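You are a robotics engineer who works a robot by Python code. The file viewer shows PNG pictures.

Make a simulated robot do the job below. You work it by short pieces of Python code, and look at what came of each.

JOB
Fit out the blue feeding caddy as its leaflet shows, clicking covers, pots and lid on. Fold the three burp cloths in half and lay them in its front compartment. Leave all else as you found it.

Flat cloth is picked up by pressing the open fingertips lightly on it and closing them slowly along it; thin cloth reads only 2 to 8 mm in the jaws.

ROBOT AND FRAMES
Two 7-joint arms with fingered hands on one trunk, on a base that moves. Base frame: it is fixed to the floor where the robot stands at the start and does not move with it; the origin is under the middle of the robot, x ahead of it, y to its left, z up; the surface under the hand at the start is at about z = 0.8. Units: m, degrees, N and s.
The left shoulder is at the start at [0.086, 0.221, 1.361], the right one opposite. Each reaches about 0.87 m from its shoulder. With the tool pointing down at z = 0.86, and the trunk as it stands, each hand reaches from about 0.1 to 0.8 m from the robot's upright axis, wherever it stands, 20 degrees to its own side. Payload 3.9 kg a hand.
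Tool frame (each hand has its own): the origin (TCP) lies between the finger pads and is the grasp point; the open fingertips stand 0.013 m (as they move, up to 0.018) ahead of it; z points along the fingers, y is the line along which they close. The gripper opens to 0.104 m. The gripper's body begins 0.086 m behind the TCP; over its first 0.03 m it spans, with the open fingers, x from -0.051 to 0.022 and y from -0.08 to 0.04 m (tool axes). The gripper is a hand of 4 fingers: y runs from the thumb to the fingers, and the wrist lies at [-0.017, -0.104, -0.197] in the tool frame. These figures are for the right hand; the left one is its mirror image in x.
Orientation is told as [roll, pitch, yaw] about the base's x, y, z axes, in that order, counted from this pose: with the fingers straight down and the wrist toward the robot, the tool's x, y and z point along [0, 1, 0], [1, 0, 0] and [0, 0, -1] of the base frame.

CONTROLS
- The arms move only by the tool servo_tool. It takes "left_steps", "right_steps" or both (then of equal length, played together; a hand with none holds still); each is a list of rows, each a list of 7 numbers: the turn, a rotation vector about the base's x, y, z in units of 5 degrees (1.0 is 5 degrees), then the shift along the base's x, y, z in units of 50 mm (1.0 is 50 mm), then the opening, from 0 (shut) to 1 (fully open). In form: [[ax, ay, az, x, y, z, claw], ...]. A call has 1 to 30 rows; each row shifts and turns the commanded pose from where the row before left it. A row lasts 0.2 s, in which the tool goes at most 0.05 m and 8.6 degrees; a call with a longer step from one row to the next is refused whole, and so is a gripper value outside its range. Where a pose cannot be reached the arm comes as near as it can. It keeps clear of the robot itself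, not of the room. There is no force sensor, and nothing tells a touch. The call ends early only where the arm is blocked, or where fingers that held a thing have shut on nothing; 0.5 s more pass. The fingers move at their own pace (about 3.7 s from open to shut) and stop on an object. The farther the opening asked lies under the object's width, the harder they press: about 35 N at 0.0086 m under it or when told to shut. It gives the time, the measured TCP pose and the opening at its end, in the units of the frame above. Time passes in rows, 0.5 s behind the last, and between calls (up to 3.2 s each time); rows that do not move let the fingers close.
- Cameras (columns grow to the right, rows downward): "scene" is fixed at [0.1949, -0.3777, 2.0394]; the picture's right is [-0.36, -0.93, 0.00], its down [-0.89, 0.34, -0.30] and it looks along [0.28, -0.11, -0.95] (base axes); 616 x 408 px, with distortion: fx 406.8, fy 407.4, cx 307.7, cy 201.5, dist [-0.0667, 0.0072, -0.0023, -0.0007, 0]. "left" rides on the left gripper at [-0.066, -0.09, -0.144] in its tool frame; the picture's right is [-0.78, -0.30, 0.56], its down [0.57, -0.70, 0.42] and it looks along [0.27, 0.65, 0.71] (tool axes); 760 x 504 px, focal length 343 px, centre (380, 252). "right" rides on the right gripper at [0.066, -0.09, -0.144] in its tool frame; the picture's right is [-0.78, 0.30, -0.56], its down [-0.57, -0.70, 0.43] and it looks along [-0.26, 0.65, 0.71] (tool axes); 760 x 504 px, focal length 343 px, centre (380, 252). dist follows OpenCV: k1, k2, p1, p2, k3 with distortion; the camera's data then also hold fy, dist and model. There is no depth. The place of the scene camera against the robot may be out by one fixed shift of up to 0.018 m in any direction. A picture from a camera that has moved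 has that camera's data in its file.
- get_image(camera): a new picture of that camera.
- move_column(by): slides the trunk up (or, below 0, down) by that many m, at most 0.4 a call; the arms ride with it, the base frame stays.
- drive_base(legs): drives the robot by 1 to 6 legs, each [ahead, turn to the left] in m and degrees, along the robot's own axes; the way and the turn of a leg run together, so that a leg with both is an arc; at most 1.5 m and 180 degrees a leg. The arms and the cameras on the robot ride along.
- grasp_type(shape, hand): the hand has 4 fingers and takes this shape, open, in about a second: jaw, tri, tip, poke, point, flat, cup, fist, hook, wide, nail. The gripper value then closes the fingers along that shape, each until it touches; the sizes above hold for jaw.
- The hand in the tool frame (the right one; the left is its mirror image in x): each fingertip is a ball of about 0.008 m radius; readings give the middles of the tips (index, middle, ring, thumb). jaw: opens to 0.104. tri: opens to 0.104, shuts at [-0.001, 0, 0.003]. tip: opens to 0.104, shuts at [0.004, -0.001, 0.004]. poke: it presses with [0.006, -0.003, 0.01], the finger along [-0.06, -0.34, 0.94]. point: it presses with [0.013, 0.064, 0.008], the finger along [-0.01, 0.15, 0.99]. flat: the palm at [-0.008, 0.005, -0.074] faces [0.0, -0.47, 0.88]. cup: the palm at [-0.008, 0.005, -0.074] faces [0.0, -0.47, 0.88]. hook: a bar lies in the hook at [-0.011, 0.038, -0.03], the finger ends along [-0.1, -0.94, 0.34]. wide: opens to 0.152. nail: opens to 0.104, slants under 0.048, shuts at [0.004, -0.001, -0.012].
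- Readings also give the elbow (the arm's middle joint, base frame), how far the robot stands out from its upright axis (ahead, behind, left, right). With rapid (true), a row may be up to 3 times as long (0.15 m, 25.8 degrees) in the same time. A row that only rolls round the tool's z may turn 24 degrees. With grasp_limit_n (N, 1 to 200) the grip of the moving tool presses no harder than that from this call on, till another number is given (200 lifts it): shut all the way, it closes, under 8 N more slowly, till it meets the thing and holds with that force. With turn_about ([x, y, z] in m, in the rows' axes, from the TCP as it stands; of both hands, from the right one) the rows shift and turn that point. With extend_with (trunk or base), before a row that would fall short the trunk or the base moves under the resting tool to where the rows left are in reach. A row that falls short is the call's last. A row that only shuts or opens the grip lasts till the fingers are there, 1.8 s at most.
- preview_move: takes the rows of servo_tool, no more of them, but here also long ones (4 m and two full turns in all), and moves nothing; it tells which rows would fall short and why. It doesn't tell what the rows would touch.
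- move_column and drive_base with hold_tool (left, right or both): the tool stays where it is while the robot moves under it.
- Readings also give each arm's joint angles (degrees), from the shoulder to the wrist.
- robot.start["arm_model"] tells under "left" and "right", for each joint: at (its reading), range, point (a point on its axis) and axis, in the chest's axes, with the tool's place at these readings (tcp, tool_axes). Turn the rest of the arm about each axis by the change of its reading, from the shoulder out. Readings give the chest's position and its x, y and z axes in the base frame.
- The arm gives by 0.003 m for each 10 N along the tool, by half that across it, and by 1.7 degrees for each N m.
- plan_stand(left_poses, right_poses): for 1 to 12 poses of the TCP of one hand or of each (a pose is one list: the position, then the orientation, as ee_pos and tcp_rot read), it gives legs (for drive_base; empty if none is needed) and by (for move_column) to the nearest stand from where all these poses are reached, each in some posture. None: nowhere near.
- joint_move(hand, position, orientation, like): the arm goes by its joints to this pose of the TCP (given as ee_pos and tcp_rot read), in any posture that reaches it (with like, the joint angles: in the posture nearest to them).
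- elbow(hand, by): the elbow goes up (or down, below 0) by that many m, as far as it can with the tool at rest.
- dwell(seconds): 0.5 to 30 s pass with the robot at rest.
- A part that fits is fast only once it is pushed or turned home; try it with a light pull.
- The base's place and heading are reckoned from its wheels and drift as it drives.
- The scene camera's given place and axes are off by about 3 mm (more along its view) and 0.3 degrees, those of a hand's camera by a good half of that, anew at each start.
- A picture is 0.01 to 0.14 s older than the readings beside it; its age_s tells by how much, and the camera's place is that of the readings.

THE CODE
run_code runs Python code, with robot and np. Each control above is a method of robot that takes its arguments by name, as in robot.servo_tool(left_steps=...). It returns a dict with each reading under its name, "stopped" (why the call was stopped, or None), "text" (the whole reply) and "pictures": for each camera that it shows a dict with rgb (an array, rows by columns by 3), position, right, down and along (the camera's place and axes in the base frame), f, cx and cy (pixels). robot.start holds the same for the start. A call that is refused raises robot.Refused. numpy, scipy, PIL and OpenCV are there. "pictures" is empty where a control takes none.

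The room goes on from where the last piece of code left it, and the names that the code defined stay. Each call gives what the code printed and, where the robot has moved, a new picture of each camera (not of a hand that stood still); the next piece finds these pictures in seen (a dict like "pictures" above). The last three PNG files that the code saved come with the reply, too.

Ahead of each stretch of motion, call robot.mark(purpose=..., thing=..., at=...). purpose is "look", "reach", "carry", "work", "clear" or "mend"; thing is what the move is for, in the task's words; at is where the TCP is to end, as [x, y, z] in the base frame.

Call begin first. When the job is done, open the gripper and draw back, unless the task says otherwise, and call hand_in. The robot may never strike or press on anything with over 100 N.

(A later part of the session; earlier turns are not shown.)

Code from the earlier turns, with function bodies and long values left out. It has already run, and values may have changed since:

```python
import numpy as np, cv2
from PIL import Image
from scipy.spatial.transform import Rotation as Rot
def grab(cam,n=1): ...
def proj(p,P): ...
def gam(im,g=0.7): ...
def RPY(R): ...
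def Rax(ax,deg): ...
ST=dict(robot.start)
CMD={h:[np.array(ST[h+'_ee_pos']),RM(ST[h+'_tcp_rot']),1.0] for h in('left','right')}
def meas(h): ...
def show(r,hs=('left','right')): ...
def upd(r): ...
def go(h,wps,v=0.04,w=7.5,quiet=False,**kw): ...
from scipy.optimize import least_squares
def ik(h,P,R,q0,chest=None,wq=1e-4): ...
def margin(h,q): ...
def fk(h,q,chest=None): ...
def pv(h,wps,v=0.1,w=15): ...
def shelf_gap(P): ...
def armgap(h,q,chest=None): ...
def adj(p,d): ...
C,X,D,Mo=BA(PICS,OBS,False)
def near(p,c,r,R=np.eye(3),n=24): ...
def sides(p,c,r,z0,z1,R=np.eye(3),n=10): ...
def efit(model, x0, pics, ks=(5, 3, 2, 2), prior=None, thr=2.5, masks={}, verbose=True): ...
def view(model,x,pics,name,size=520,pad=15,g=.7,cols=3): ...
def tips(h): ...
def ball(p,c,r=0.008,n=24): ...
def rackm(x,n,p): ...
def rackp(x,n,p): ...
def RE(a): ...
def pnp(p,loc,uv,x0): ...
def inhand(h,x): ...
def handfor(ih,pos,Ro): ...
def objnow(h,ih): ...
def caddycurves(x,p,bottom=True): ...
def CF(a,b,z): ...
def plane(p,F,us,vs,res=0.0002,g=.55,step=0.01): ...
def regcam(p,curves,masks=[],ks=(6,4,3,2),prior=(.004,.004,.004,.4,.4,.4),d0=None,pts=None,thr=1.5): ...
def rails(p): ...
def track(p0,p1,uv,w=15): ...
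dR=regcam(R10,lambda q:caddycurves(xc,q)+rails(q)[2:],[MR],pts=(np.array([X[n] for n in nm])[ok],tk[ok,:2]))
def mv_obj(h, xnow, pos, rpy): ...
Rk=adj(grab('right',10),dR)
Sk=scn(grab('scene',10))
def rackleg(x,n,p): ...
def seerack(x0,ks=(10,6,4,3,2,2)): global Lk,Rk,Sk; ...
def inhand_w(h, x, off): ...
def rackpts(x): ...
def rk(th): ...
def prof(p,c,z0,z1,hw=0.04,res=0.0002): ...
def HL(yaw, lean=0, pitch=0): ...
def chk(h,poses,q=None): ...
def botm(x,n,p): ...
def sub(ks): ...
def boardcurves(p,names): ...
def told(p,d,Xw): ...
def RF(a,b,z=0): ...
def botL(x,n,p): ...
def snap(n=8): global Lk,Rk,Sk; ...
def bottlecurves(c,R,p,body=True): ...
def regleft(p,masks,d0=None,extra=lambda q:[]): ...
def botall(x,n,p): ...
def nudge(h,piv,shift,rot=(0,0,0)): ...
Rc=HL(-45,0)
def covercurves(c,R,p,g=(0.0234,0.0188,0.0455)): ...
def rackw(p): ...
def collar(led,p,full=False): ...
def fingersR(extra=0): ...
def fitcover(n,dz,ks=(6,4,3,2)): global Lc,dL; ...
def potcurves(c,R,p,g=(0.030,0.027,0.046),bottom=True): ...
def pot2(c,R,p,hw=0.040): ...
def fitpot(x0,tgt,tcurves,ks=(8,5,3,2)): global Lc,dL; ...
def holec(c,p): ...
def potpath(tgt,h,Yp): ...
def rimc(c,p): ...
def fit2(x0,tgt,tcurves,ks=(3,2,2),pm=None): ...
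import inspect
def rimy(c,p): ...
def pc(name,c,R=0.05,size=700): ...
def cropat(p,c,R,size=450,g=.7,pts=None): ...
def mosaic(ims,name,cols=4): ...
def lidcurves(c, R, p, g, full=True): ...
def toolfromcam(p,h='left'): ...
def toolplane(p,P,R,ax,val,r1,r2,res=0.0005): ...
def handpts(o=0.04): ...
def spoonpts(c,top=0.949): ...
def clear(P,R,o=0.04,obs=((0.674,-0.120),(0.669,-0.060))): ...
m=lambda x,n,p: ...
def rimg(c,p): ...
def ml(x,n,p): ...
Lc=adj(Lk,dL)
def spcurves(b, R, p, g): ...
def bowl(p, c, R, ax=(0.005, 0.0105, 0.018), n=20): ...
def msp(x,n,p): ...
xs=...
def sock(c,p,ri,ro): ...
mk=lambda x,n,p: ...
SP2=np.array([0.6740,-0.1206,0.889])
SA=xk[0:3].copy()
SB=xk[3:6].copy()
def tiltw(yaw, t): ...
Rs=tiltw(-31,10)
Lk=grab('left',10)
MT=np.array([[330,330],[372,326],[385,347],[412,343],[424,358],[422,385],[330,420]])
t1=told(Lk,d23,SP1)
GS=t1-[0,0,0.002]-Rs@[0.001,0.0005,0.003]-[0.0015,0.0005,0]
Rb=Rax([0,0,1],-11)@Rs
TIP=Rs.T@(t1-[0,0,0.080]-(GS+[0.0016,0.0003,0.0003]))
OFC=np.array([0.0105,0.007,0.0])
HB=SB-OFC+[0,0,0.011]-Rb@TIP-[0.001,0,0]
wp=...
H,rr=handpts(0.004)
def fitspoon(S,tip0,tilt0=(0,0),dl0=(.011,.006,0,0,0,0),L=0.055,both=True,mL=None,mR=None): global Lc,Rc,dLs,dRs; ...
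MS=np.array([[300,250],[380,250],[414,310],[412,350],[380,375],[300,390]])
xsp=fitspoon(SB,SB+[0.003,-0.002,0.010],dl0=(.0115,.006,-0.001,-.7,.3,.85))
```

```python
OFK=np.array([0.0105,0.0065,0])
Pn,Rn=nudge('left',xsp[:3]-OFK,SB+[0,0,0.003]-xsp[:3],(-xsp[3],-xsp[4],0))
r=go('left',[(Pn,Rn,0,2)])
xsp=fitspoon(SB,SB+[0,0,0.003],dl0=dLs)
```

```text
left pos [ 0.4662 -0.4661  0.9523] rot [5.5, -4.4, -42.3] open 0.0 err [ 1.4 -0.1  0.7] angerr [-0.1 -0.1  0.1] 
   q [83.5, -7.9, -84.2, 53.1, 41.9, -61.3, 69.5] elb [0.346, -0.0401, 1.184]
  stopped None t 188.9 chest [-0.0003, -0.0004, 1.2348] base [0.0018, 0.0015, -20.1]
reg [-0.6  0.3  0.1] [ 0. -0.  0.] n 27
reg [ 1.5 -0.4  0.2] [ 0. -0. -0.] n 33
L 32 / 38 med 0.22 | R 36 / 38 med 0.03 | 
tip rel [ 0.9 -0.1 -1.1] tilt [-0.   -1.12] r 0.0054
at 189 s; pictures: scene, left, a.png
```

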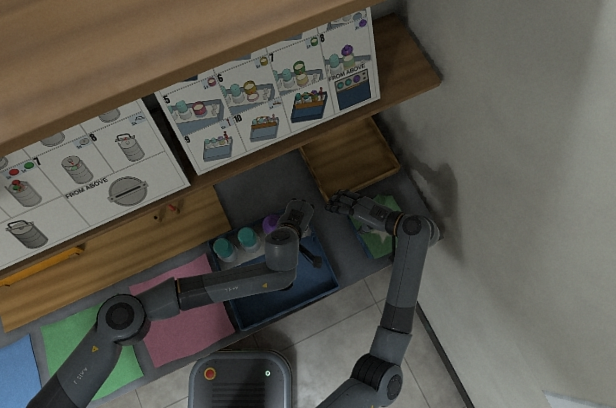

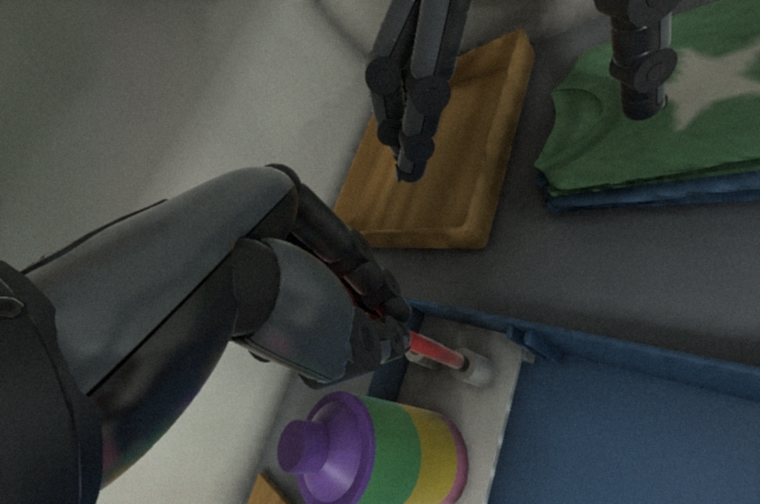

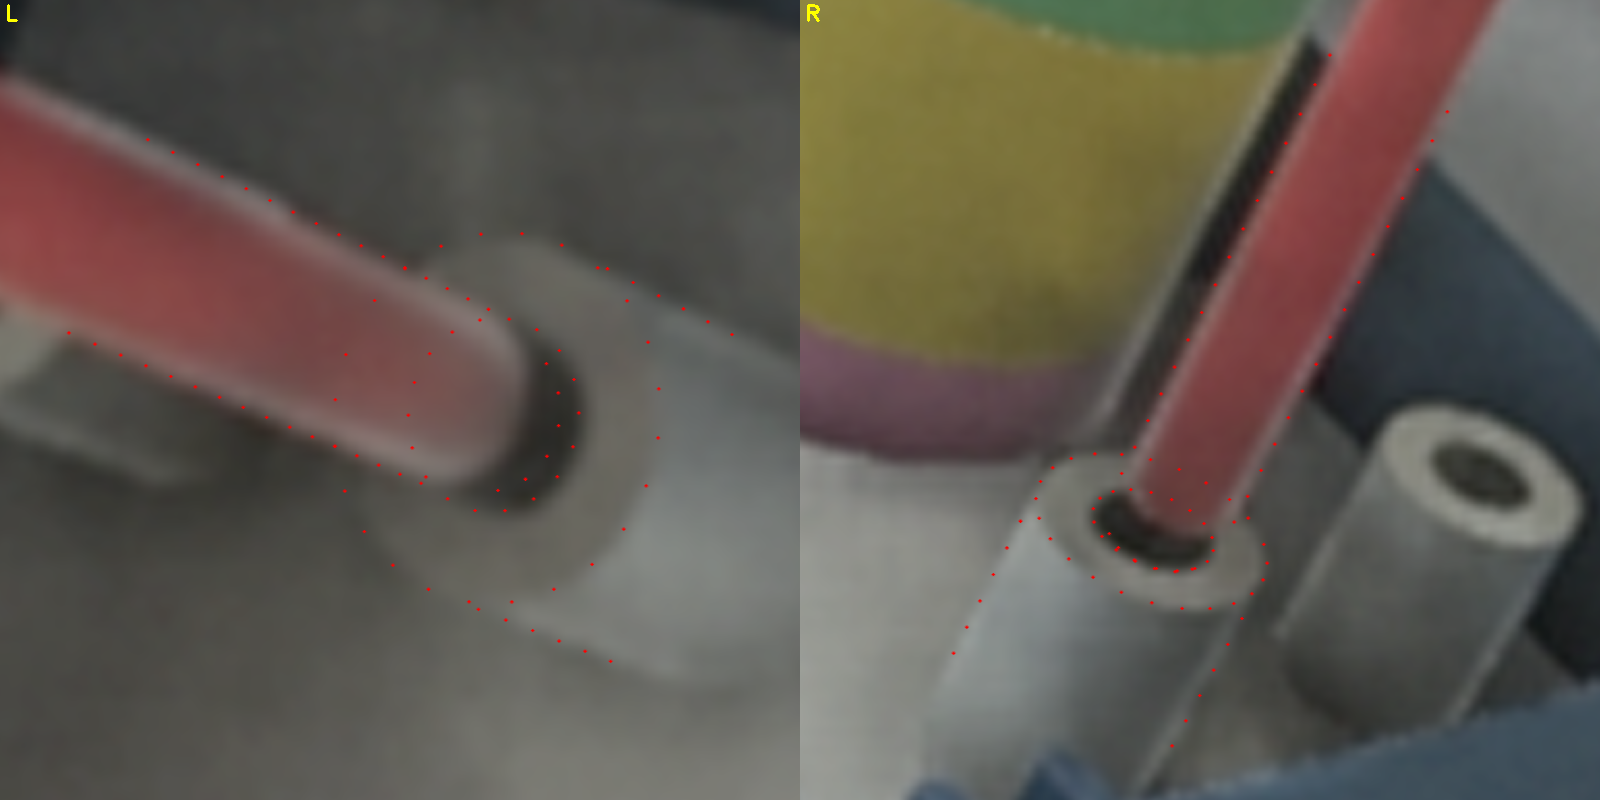

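```python
Pn,Rn=nudge('left',SB-OFK,[-0.0008,0.0001,0],(0,0.7,0))
r=go('left',[(Pn-[0,0,0.001],Rn,0,1),(Pn-[0,0,0.005],Rn,0,2),(Pn-[0,0,0.012],Rn,0,1)])
snap(); mosaic([cropat(Lk,SB-OFC+[0,0,0.02],0.04,750,.7),cropat(Rk,SB+[0,0.0,0.04],0.08,750,.7)],'b.png',2)
```

```text
left pos [ 0.4658 -0.4663  0.9397] rot [5.3, -3.5, -42.3] open 0.0 err [ 0.7 -0.4  0.1] angerr [ 0.3 -0.   0.1] 
   q [87.3, -7.9, -91.0, 52.3, 49.2, -57.7, 72.2] elb [0.3451, -0.0451, 1.1958]
  stopped None t 190.0 chest [0.0001, -0.0007, 1.2332] base [0.0018, 0.0015, -20.1]
at 190 s; pictures: scene, left, b.png
```

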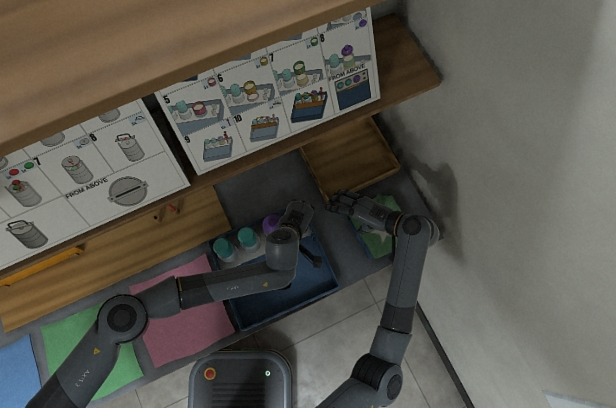

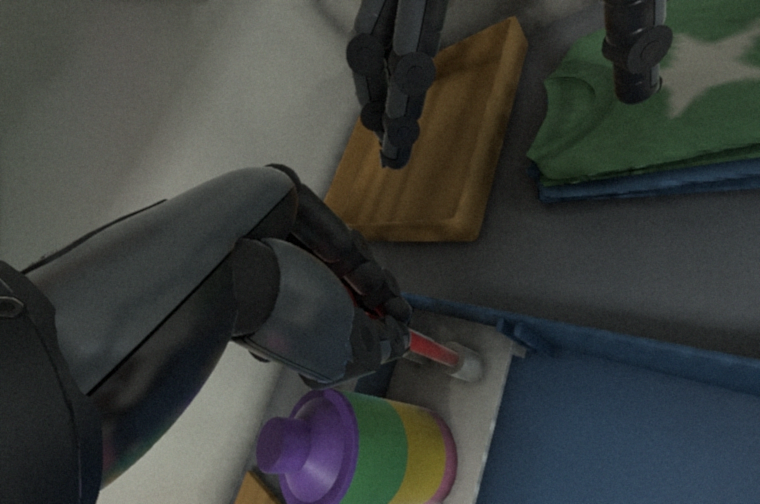

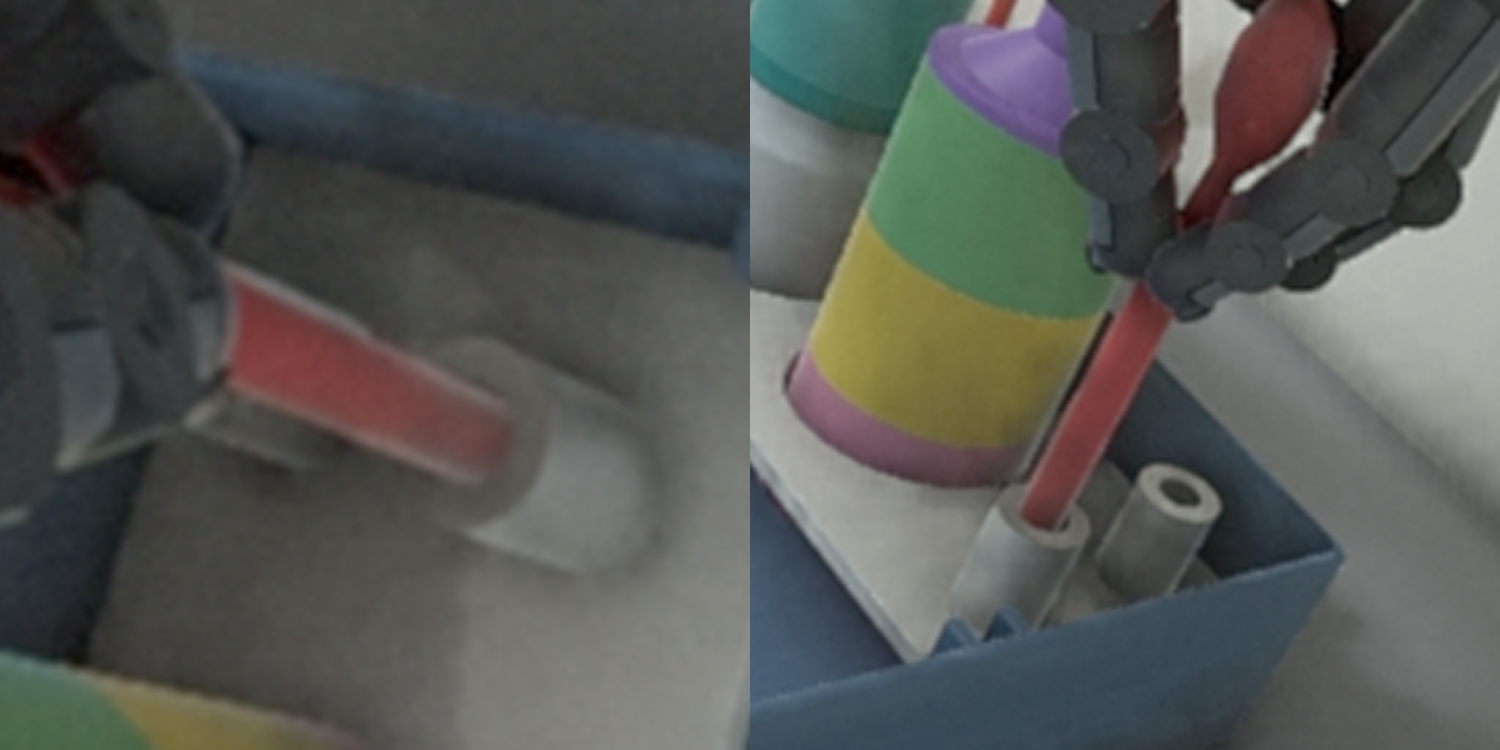

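```python
PB=Pn+[0.0004,-0.0003,-0.0325]
r=go('left',[(PB+[0,0,0.008],Rn,0,1),(PB,Rn,0,2)])
snap(); mosaic([cropat(Lk,SB-OFC+[0,0,0.02],0.06,750,.7),cropat(Rk,SB+[0,0.0,0.04],0.08,750,.7)],'b.png',2)
```

```text
left pos [ 0.4668 -0.4663  0.9203] rot [5.2, -3.5, -42.2] open 0.0002 err [ 1.3 -0.1  1.2] angerr [0.2 0.  0.2] 
   q [87.7, -9.7, -95.9, 49.3, 51.8, -54.1, 74.0] elb [0.339, -0.05, 1.1941]
  stopped None t 191.1 chest [-0.0, -0.0, 1.2343] base [0.0018, 0.0015, -20.1]
at 191 s; pictures: scene, left, b.png
```

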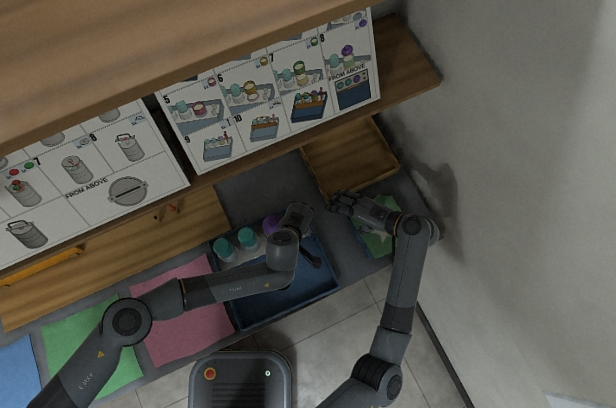

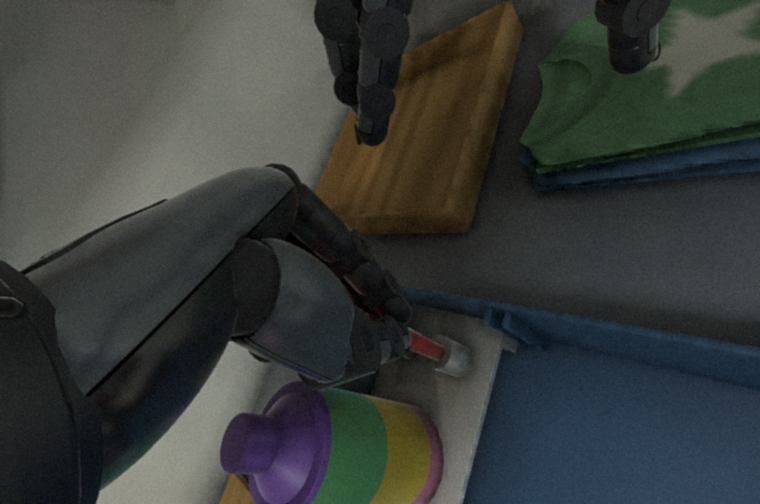

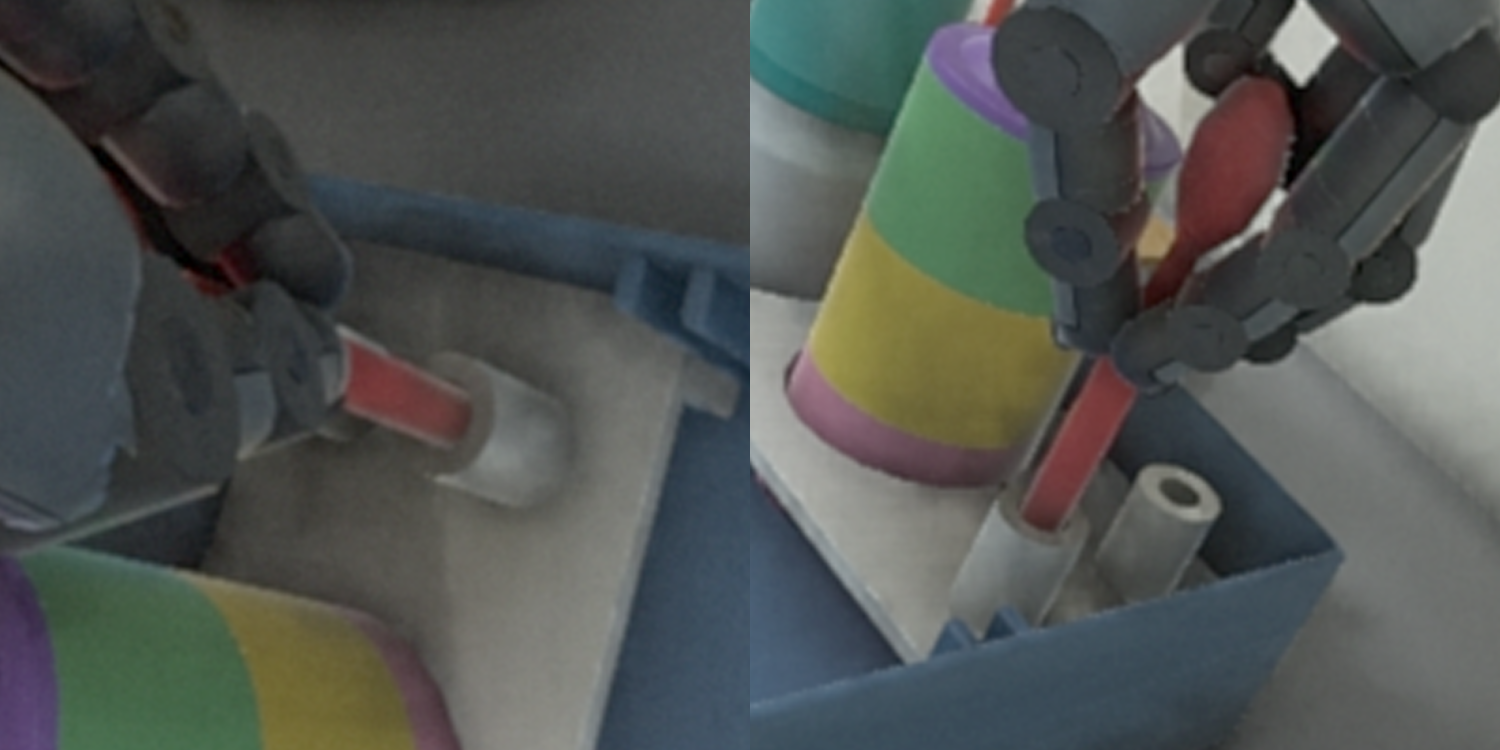

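```python
for yw,t in((-50,10),(-57,9),(-65,8)):
    R=tiltw(yw,t); P=SP2-R@[0.001,0,0.003]; print(yw,t,RPY(R).round(1),clear(P,R,0.034,obs=(SP2,)))
    R2=Rax([0,0,1],-8)@R; H,rr=handpts(0.024); W=SA+[0,0,0.053]+H@R2.T; S,rs=spoonpts(SB,0.98)
    D=np.linalg.norm(W[:,None]-S[None],axis=2)-rr[:,None]-rs[None]; rad=np.linalg.norm(W[:,:2]-[0.4935,-0.386],axis=1)
    prof_=np.interp(W[:,2]-rr*0.5,[0.8,0.937,0.948,0.962,0.9621],[0.03,0.03,0.012,0.012,-1]); print('   nb %.4f'%D.min(),'stack %.4f'%(rad-prof_-rr).min())
Rs2=tiltw(-56,9); OFS=np.array([0.0064,0.0083,-0.001]); GS=SP2-Rs2@[0.001,0,0.003]-OFS-[0.0015,0.0005,0]; hov=GS+[0,0,0.076]
wp=[(PB+[0,0,0.08],Rn,0.3),([0.52,-0.40,0.995],tiltw(-46,11),0.33),([0.57,-0.28,0.97],tiltw(-52,11),0.33),(hov+[-0.02,-0.02,0],Rs2,0.33),(hov,Rs2,0.33)]
chk('left',wp)
```

```text
-50 10 [  8.2  -5.8 -50.4] ['wall 0.0099(6)', 'spoon 0.0089(8)']
   nb 0.0147 stack 0.0095
-57 9 [  7.9  -4.3 -57.3] ['wall 0.0094(6)', 'spoon 0.0089(8)']
   nb 0.0186 stack 0.0073
-65 8 [  7.5  -2.8 -65.2] ['wall 0.0099(6)', 'spoon 0.0093(8)']
   nb 0.0230 stack 0.0064
   [ 0.465 -0.466  0.999] err 0.000 m20 [ 94.  -3. -89.  59.  55. -61.  72.] elb [ 0.36 -0.04  1.24] shelf 0.117 wall 0.238
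   [ 0.52  -0.4    0.995] err 0.000 m37 [ 91.  14. -92.  77.  47. -58.  73.] elb [0.41 0.03 1.24] shelf 0.059 wall 0.184
   [ 0.57 -0.28  0.97] err 0.000 m47 [ 85.  37. -96.  97.  40. -49.  69.] elb [0.45 0.15 1.25] shelf 0.007 wall 0.125
   [ 0.645 -0.15   0.969] err 0.000 m42 [  85.   58. -100.  102.   50.  -33.   52.] elb [0.44 0.25 1.28] shelf -0.024 wall 0.037
   [ 0.665 -0.13   0.969] err 0.000 m43 [  86.   60. -102.  101.   53.  -30.   47.] elb [0.44 0.26 1.28] shelf -0.03 wall 0.015
at 191 s; pictures: none, as the robot has not moved
```

```python
go('left',[(PB-[0,0,0.002],Rn,0,1)])
robot.mark(purpose='clear',thing='spoon',at=list(map(float,PB+[0,0,0.08])))
go('left',[(PB,Rn,0.24,1),(None,None,0.24,1),(PB+[0,0,0.015],Rn,0.3,1),(PB+[0,0,0.08],Rn,0.33,2)],quiet=True)
robot.mark(purpose='reach',thing='spoon',at=list(map(float,GS)))
r=go('left',[([0.495,-0.40,0.995],tiltw(-47,11),0.33),([0.53,-0.27,0.975],tiltw(-53,11),0.33)])
chk('left',[(hov+[-0.04,-0.04,0],Rs2),(hov,Rs2)])
snap(); mosaic([cropat(Rk,SB+[0,0.0,0.04],0.1,750,.7)],'b.png',1)
```

```text
left pos [ 0.4667 -0.4666  0.92  ] rot [5.3, -3.6, -42.2] open 0.0004 err [ 1.2 -0.4  2.9] angerr [ 0.2 -0.1  0.2] 
   q [87.6, -9.9, -96.0, 49.1, 51.7, -54.0, 73.9] elb [0.338, -0.0501, 1.1942]
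  stopped None t 191.4 chest [-0.0001, 0.0001, 1.2343] base [0.0018, 0.0015, -20.1]
left pos [ 0.531  -0.2715  0.9757] rot [9.4, -5.8, -53.5] open 0.0351 err [ 1.  -1.5  0.7] angerr [ 0.1 -0.  -0. ] 
   q [90.7, 39.6, -101.0, 105.3, 38.8, -50.2, 76.5] elb [0.449, 0.15, 1.2759]
  stopped stopped in row 6 (left hand): the arm was blocked; the commanded pose is now the measured one t 194.8 chest [0.0001, -0.0003, 1.2338] base [0.0018, 0.0015, -20.1]
clock: 194.8
left_ee_pos: [0.531, -0.2715, 0.9757]
left_tcp_rot: [9.4, -5.8, -53.5]
left_opening: 0.0351
left_shape: tri
left_fingertips: [[-0.0094, 0.0253, 0.0045], [0.0109, 0.0247, 0.0044], [0.0296, -0.0067, -0.0546], [-0.0001, -0.0262, 0.0024]]
left_joint angles: [90.7, 39.6, -101.0, 105.3, 38.8, -50.2, 76.5]
left_elbow: [0.449, 0.15, 1.2759]
right_ee_pos: [0.4366, -0.5823, 0.9493]
right_tcp_rot: [8.0, -28.0, 32.9]
right_opening: 0.1037
right_shape: jaw
right_fingertips: [[0.0118, 0.0596, 0.0026], [-0.0115, 0.0598, 0.004], [-0.0356, 0.0597, 0.0], [-0.0002, -0.0604, 0.0012]]
right_joint angles: [25.7, 49.7, 4.0, 64.7, 106.4, -80.4, -66.3]
right_elbow: [0.048, -0.4801, 1.0859]
left joints allow a turn about the tool's z of: [30.0, -140.0]
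trunk travel left (down, up): [-0.687, 0.253]
robot x, y, heading: [0.0018, 0.0015, -20.1]
stands out: [0.68, 0.24, 0.37, 0.62]
chest position: [0.0001, -0.0003, 1.2338]
chest axes: [[0.9378, -0.3471, 0.0], [0.3471, 0.9378, 0.0003], [0.0, -0.0003, 1.0]]
stopped in row 6 (left hand): the arm was blocked; the commanded pose is now the measured one
   [ 0.625 -0.17   0.969] err 0.000 m40 [  90.   55. -106.  104.   46.  -32.   60.] elb [0.44 0.23 1.29] shelf -0.02 wall 0.059
   [ 0.665 -0.13   0.969] err 0.000 m38 [  91.   59. -109.  101.   52.  -26.   52.] elb [0.44 0.25 1.3 ] shelf -0.033 wall 0.015
at 195 s; pictures: scene, left, b.png
```

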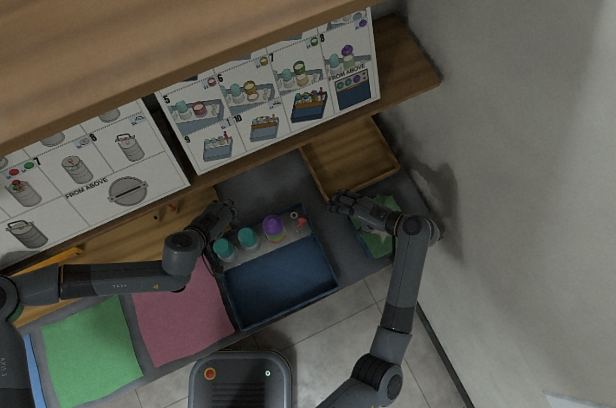

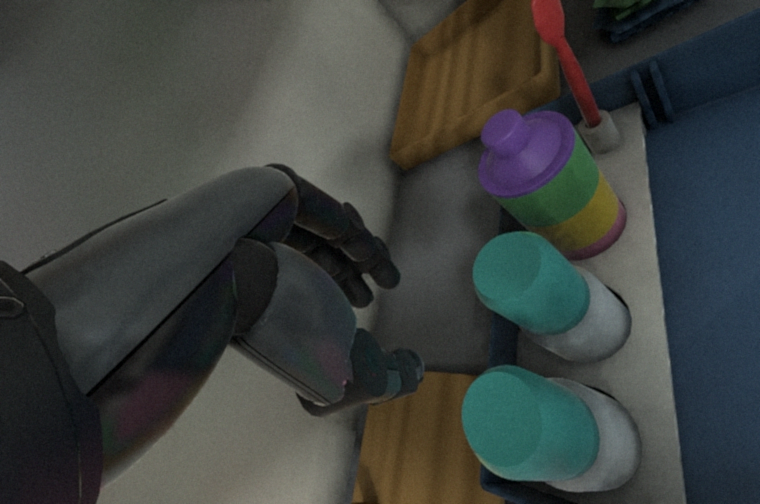

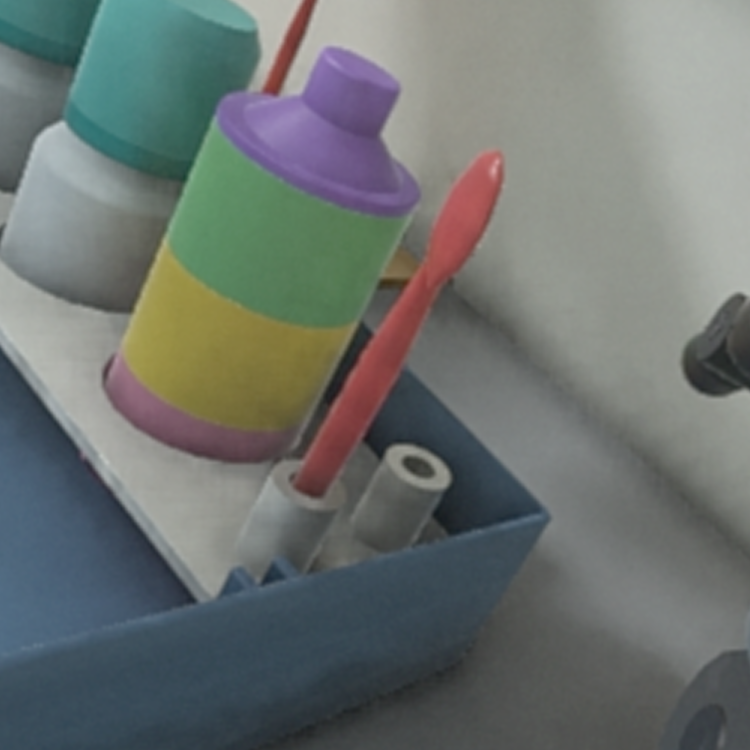

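```python
a=gam(Sk['rgb'],.8); b=gam(C['S']['rgb'],.8)
d=np.clip(np.abs(a.astype(int)-b.astype(int))*3,0,255).astype(np.uint8)
Image.fromarray(np.vstack([cv2.resize(a[0:320,0:460],None,fx=2.5,fy=2.5,interpolation=cv2.INTER_CUBIC),cv2.resize(d[0:320,0:460],None,fx=2.5,fy=2.5,interpolation=cv2.INTER_CUBIC)])).save('a.png')
q=np.array(ST['left_joint angles']); pts=fk('left',q)[2]; print(np.array(pts).round(3), armgap('left',q))
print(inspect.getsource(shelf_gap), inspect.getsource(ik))
def swivel(P,R,q0,zs):
    for z in zs:
        def f(q):
            p,Rr,pts=fk('left',q); return np.r_[(p-P)*100,Rot.from_matrix(Rr@R.T).as_rotvec()*20,(pts[3][2]-z)*30,(q-q0)*1e-4]
        q0=least_squares(f,q0).x; pts=fk('left',q0)[2]; print('  ',q0.round(),pts[3].round(3),'shelf',armgap('left',q0)[0],'m',round(margin('left',q0)))
for P in (meas('left')[0],np.array([0.485,-0.29,0.98])):
    print(P); swivel(P,CMD['left'][1],q.copy(),[1.275,1.25,1.22,1.19,1.15,1.1,1.07])
```

```text
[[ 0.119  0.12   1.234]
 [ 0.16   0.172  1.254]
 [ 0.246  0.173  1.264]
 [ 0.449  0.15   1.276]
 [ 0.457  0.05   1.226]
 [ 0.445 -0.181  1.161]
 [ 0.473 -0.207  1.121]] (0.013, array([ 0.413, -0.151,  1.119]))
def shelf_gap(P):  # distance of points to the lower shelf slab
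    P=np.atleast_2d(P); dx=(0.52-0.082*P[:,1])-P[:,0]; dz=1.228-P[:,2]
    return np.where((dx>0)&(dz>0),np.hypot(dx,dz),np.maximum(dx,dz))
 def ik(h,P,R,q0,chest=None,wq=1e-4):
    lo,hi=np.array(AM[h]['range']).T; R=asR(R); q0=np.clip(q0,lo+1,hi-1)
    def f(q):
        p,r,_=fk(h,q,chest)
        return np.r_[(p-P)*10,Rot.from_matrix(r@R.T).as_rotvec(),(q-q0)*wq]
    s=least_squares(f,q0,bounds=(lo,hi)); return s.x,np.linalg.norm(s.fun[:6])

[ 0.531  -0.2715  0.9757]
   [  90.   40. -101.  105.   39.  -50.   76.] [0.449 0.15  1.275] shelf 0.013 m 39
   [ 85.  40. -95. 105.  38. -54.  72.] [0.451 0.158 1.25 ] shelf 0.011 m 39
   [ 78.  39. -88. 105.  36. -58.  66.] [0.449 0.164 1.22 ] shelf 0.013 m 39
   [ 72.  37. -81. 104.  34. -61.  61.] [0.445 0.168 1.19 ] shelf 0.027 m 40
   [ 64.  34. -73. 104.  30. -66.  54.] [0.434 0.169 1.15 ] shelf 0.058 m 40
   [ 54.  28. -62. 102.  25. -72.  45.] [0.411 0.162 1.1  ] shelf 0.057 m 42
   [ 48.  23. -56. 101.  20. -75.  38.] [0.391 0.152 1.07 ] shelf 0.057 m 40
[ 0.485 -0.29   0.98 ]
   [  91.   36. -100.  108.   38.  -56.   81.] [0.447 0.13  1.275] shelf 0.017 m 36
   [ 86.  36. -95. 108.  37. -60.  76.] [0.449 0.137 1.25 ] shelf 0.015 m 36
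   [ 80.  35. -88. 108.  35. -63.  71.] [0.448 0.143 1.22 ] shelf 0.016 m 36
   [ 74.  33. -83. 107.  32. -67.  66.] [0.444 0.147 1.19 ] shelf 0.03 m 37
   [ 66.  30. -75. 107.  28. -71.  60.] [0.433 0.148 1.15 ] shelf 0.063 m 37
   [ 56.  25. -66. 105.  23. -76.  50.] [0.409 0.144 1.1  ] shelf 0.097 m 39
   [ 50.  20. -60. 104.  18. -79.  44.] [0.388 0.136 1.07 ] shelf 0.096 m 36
at 195 s; pictures: a.png
```

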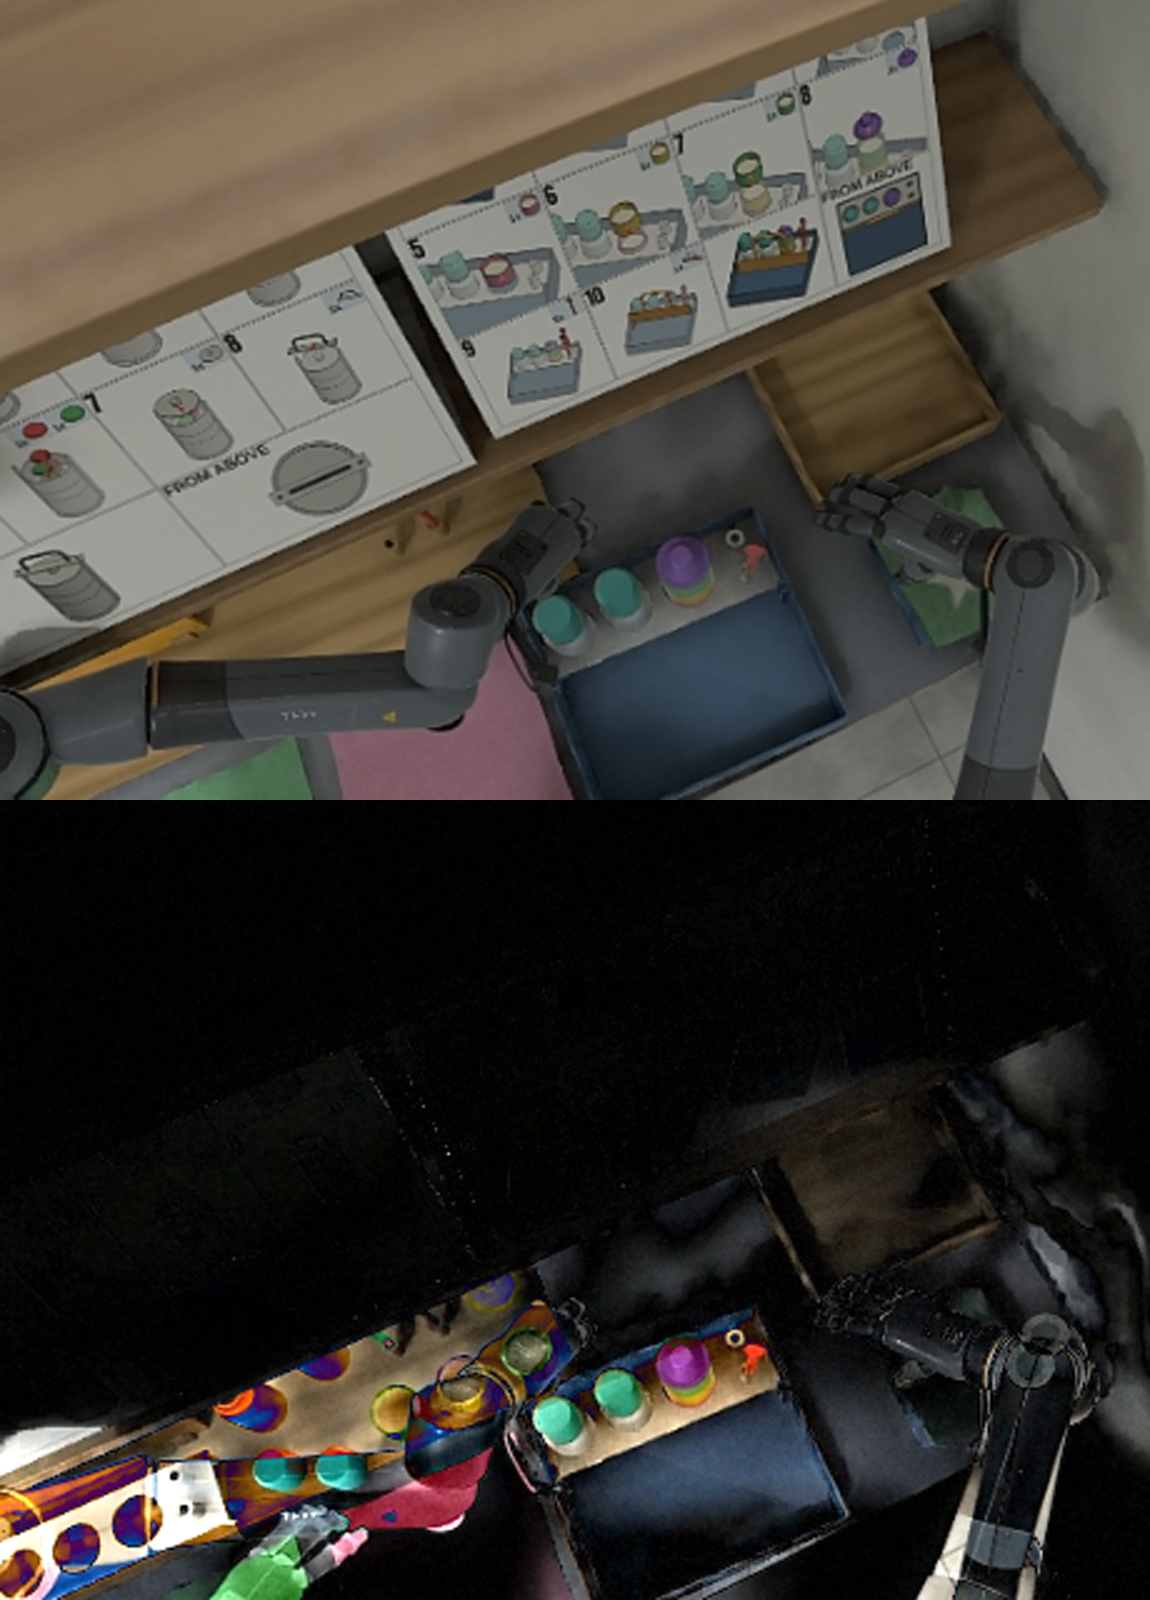

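```python
Pb=np.array([0.515,-0.335,0.985])
swivel(Pb,CMD['left'][1],q.copy(),[1.265,1.24,1.21,1.15,1.09])
robot.mark(purpose='mend',thing='elbow clear of the shelf',at=list(map(float,Pb)))
r=go('left',[(Pb,None,0.33)])
if not r['stopped']:
    r=upd(robot.elbow(hand='left',by=float(1.085-ST['left_elbow'][2]))); show(r,('left',))
    chk('left',[(hov+[-0.09,-0.12,0],Rs2),(hov+[-0.04,-0.04,0],Rs2),(hov,Rs2)])
```

```text
[ 91.  28. -97.  95.  44. -53.  74.] [0.44  0.093 1.265] shelf 0.028 m 49
   [ 86.  28. -92.  95.  41. -57.  70.] [0.441 0.099 1.24 ] shelf 0.026 m 49
   [ 80.  27. -85.  94.  38. -61.  65.] [0.44  0.104 1.21 ] shelf 0.029 m 50
   [ 68.  22. -72.  93.  31. -68.  54.] [0.425 0.105 1.15 ] shelf 0.071 m 45
   [ 56.  14. -59.  90.  21. -74.  42.] [0.391 0.093 1.09 ] shelf 0.07 m 37
left pos [ 0.5153 -0.3346  0.985 ] rot [9.5, -5.8, -53.5] open 0.0351 err [0.3 0.4 0. ] angerr [ 0.1 -0.1  0. ] 
   q [93.3, 28.0, -99.0, 95.1, 44.5, -52.1, 75.2] elb [0.438, 0.0909, 1.273]
  stopped None t 195.7 chest [0.0004, 0.0006, 1.2333] base [0.0018, 0.0015, -20.1]
left pos [ 0.5151 -0.3354  0.9849] rot [9.2, -5.9, -53.6] open 0.0351 err [ 0.1 -0.4 -0.1] angerr [-0.2  0.1 -0.1] 
   q [54.7, 12.6, -57.6, 90.0, 19.6, -74.6, 40.1] elb [0.385, 0.0919, 1.0819]
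  stopped None t 197.2 chest [-0.0004, -0.0006, 1.2333] base [0.0018, 0.0015, -20.1]
   [ 0.575 -0.25   0.969] err 0.000 m46 [ 48.  26. -51.  97.  28. -69.  29.] elb [0.4  0.17 1.08] shelf 0.026 wall 0.115
   [ 0.625 -0.17   0.969] err 0.000 m43 [ 43.  37. -45. 101.  36. -65.  21.] elb [0.39 0.23 1.08] shelf 0.022 wall 0.059
   [ 0.665 -0.13   0.969] err 0.000 m46 [ 43.  41. -42.  98.  42. -62.  14.] elb [0.4  0.25 1.09] shelf 0.023 wall 0.015
at 197 s; pictures: scene, left
```

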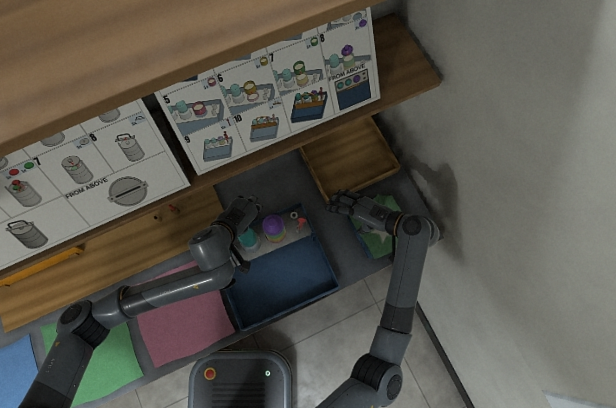

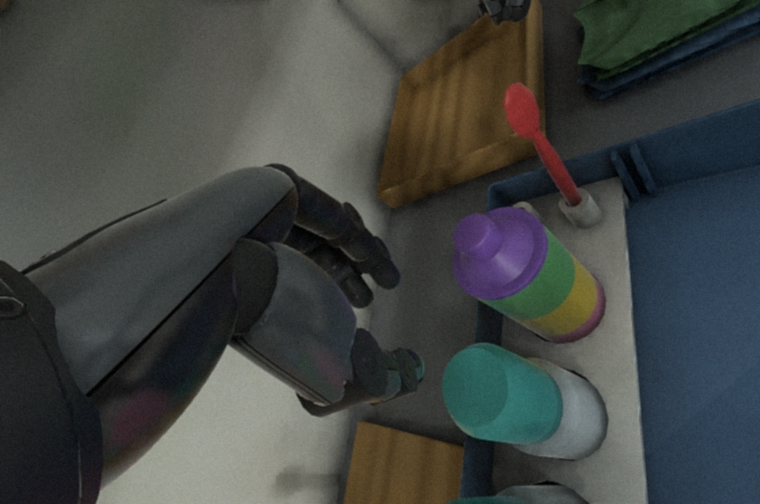

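```python
Rs2=tiltw(-56,10); GS=SP2-Rs2@[0.001,0,0.003]-OFS-[0.0015,0.0005,0]; hov=GS+[0,0,0.073]
robot.mark(purpose='reach',thing='spoon',at=list(map(float,GS)))
r=go('left',[([0.56,-0.27,0.968],tiltw(-55,11),0.33),(hov+[-0.02,-0.02,0],Rs2,0.33),(hov,Rs2,0.33,1)])
Lk=grab('left',10); L24=Lk
d24=regcam(Lk,lambda q:msp(xs,'L',q)[3:],[MT],ks=(8,5,3,2),prior=(.004,.004,.0015,.2,.2,.2),d0=np.r_[OFS,0,0,0])
view(lambda x,n,p:msp(x,n,p)[3:],xs,dict(L=adj(Lk,d24)),'a.png',size=700,pad=20)
t2=told(Lk,d24,SP2); print(t2,SP2-t2); print(ST['left_fingertips'])
```

```text
left pos [ 0.6654 -0.1304  0.9655] rot [9.0, -5.4, -56.1] open 0.0351 err [ 0.6 -0.4 -0.3] angerr [-0.3 -0.5  0.3] 
   q [42.4, 41.9, -43.2, 98.7, 40.2, -60.3, 15.6] elb [0.395, 0.2528, 1.0921]
  stopped None t 199.3 chest [-0.0002, -0.0005, 1.2334] base [0.0018, 0.0015, -20.1]
reg [ 8.9  7.2 -4.1] [-0.13  0.02  0.02] n 38
[ 0.6652 -0.1274  0.8931] [ 0.0088  0.0068 -0.0041]
[[-0.0094, 0.0253, 0.0045], [0.0109, 0.0247, 0.0044], [0.0296, -0.0067, -0.0546], [-0.0001, -0.0262, 0.0024]]
at 199 s; pictures: scene, left, a.png
```

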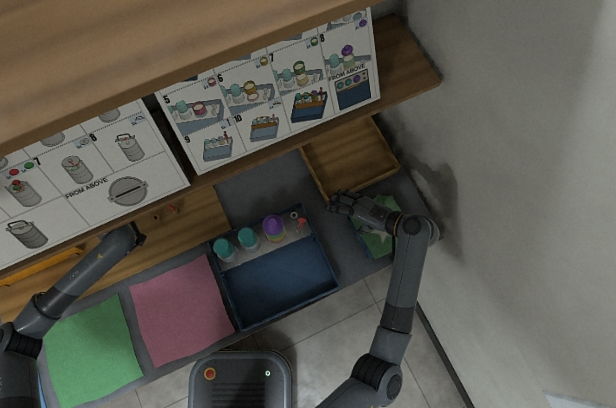

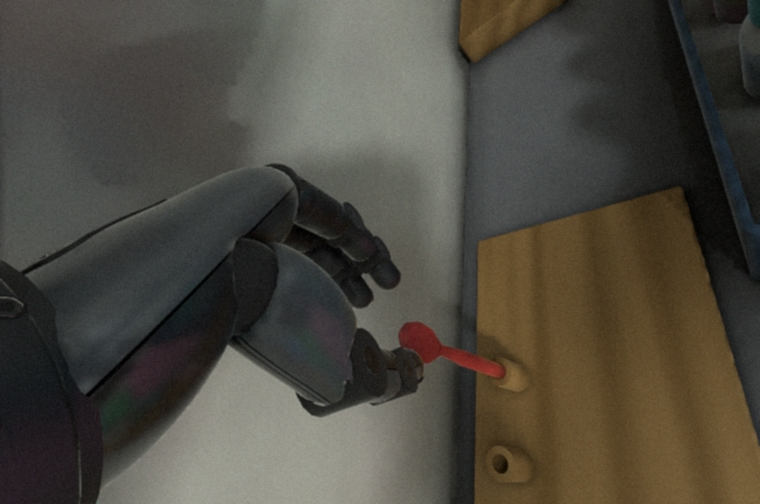

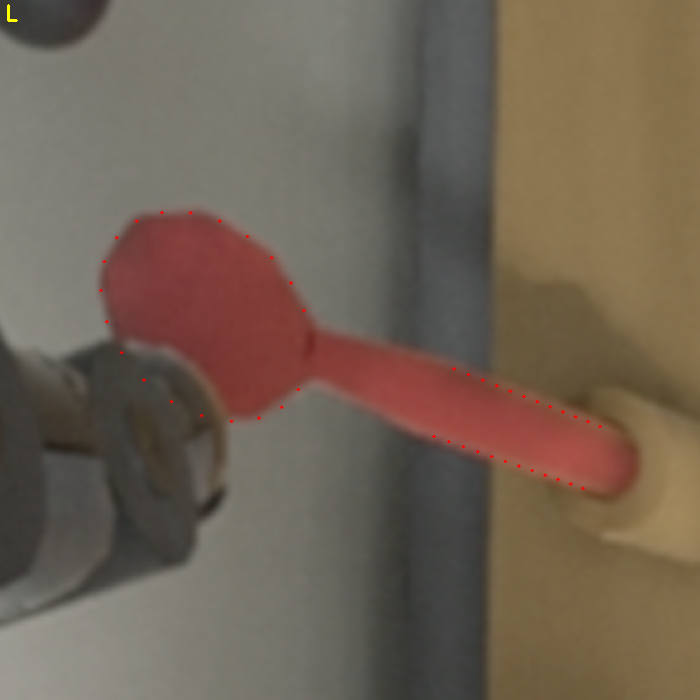

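```python
t2=np.array([0.6665,-0.1277,0.8906])
GS=t2-[0,0,0.002]-Rs2@[0.0,0.0005,0.003]-[0.0012,0.0,0]; print(GS)
r=go('left',[(GS+[0,0,0.045],Rs2,0.33,1),(GS+[0,0,0.012],Rs2,0.3,1),(GS,Rs2,0.24,1),(None,None,0.24,1),(None,None,0.0,1),(None,None,0.0,1)],grasp_limit_n=10)
print(ST['left_fingertips']); Pg,Rg_=meas('left')
Lk=grab('left',6); Rk=adj(grab('right',6),dR); T=tips('left')
mosaic([cropat(Lk,T[[0,1,3]].mean(0),0.07,700,.6,T),cropat(Rk,T[[0,1,3]].mean(0)+[0,0.0,0.03],0.1,700,.6,T+OFS)],'b.png',2)
```

```text
[ 0.6645 -0.1273  0.8915]
left pos [ 0.6651 -0.1274  0.8913] rot [8.9, -5.1, -56.4] open 0.0004 err [ 0.6 -0.1 -0.2] angerr [-0.1 -0.3 -0. ] 
   q [37.9, 38.7, -46.5, 92.4, 35.4, -52.2, 14.3] elb [0.3788, 0.2489, 1.066]
  stopped None t 202.2 chest [0.0001, -0.0002, 1.2334] base [0.0018, 0.0015, -20.1]
[[-0.0074, 0.0028, 0.0025], [0.0108, 0.0094, 0.004], [0.03, -0.0071, -0.0608], [-0.0011, -0.0082, 0.0024]]
at 202 s; pictures: scene, left, b.png
```

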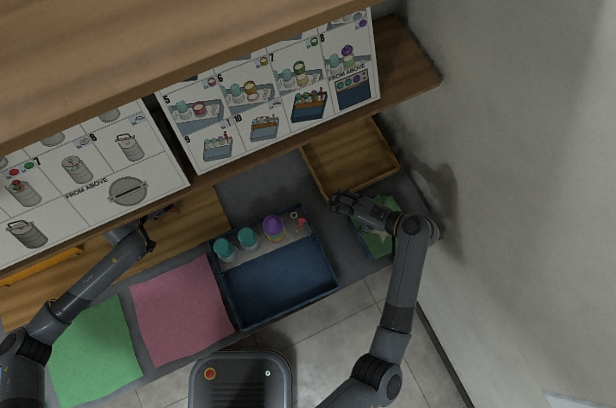

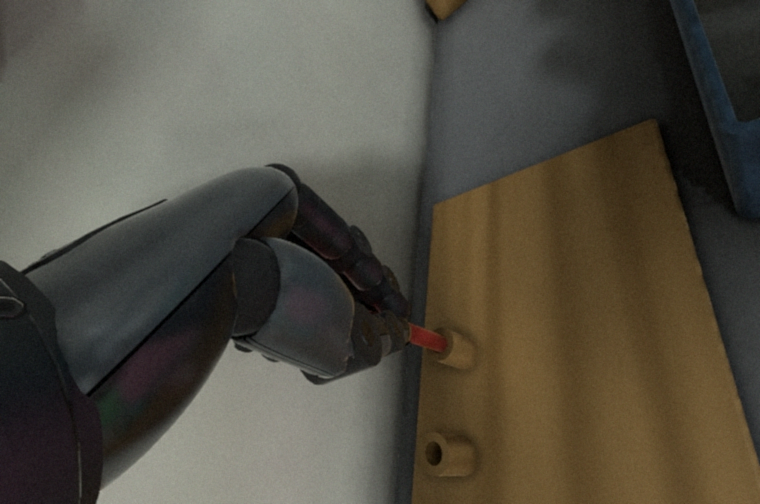

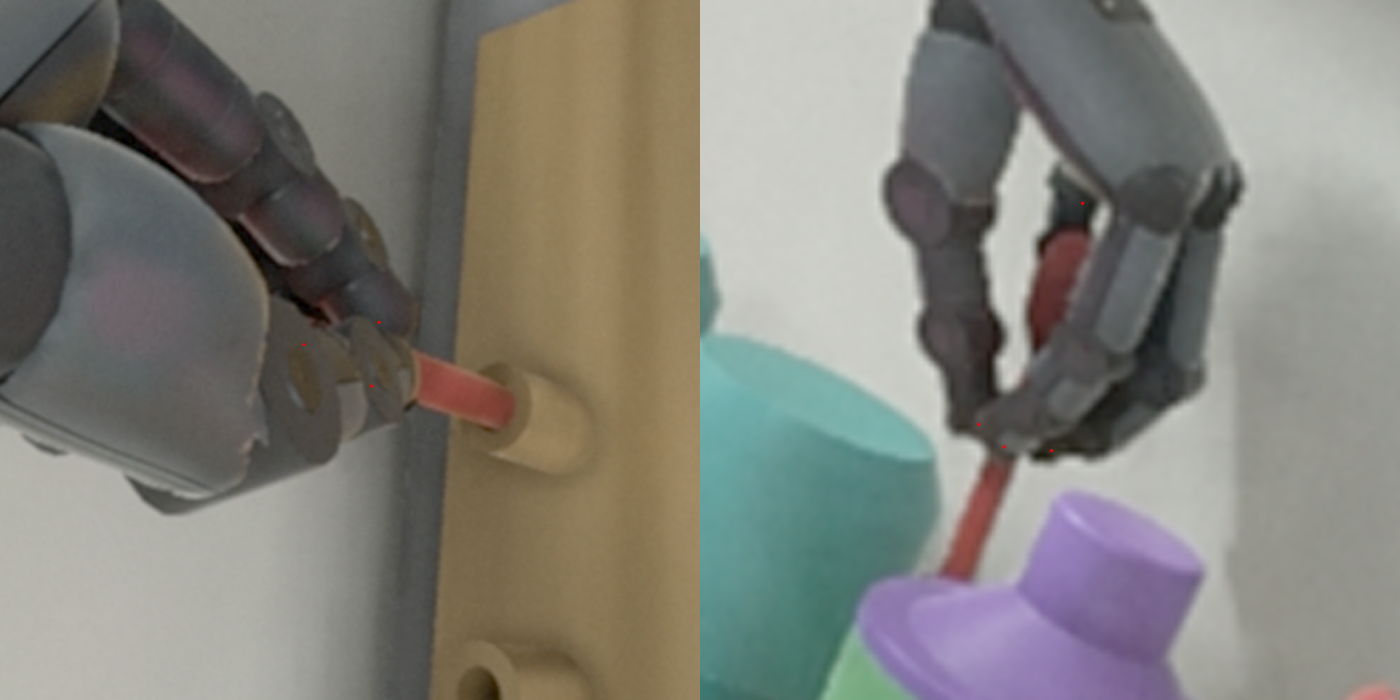

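```python
robot.mark(purpose='carry',thing='spoon',at=[0.508,-0.462,0.92])
TIP2=Rg_.T@(t2-[0,0,0.080]-Pg)
Ra=Rax([0,0,1],-6)@Rs2
HA=SA-OFC+[0,0,0.011]-Ra@TIP2-[0.001,0,0]
wp=[(GS+[0,0,0.008],Rs2,0,1),(GS+[0,0,0.022],Rs2,0,1),(GS+[0,0,0.042],Rs2,0,1),([0.62,-0.19,0.955],Rs2,0),([0.57,-0.31,0.968],Ra,0),([0.55,-0.44,0.968],Ra,0),(HA+[0.004,0,0.007],Ra,0),(HA,Ra,0,1)]
chk('left',wp[3:])
r=go('left',wp[:3],quiet=True)
Lk=grab('left',3); 
red=lambda p,u,v:p['rgb'][v-2:v+3,u-2:u+3].reshape(-1,3).mean(0)
u,v=proj(Lk,np.array([meas('left')[0]+meas('left')[1]@(TIP2*0.8)]))[0].astype(int); c=red(Lk,u,v); print(c)
if c[0]>1.5*c[1] and c[0]>1.5*c[2]:
    r=go('left',wp[3:],v=0.04)
    print(ST['left_fingertips'])
snap(); mosaic([cropat(Lk,SA-OFC+[0,0,0.02],0.05,750,.7),cropat(Rk,SA+[0,0.0,0.04],0.08,750,.7)],'b.png',2)
```

```text
[ 0.62  -0.19   0.955] err 0.000 m45 [ 44.  34. -48.  99.  32. -64.  22.] elb [0.39 0.21 1.07] shelf 0.037 wall 0.066
   [ 0.57  -0.31   0.968] err 0.000 m41 [ 54.  18. -54.  86.  30. -65.  24.] elb [0.4  0.12 1.09] shelf 0.028 wall 0.128
   [ 0.55  -0.44   0.968] err 0.001 m18 [ 71.  -5. -58.  50.  33. -55.  26.] elb [ 0.36 -0.01  1.14] shelf 0.044 wall 0.158
   [ 0.51  -0.462  0.966] err 0.000 m14 [ 71.  -9. -60.  50.  31. -56.  30.] elb [ 0.34 -0.03  1.14] shelf 0.076 wall 0.200
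   [ 0.506 -0.462  0.959] err 0.000 m14 [ 71.  -9. -60.  50.  30. -56.  31.] elb [ 0.34 -0.02  1.14] shelf 0.083 wall 0.204
[98.28 37.08 26.4 ]
left pos [ 0.5062 -0.4613  0.9589] rot [8.8, -4.9, -62.4] open 0.0 err [0.  0.3 0.1] angerr [ 0.  -0.1 -0. ] 
   q [76.8, -4.1, -72.5, 52.7, 40.0, -52.2, 38.4] elb [0.36, -0.0181, 1.1621]
  stopped None t 206.4 chest [0.0, -0.0001, 1.2333] base [0.0018, 0.0015, -20.1]
[[-0.0065, 0.002, 0.0019], [0.0095, 0.0077, 0.0042], [0.0295, -0.0052, -0.0637], [-0.0006, -0.0082, 0.0028]]
at 206 s; pictures: scene, left, b.png
```

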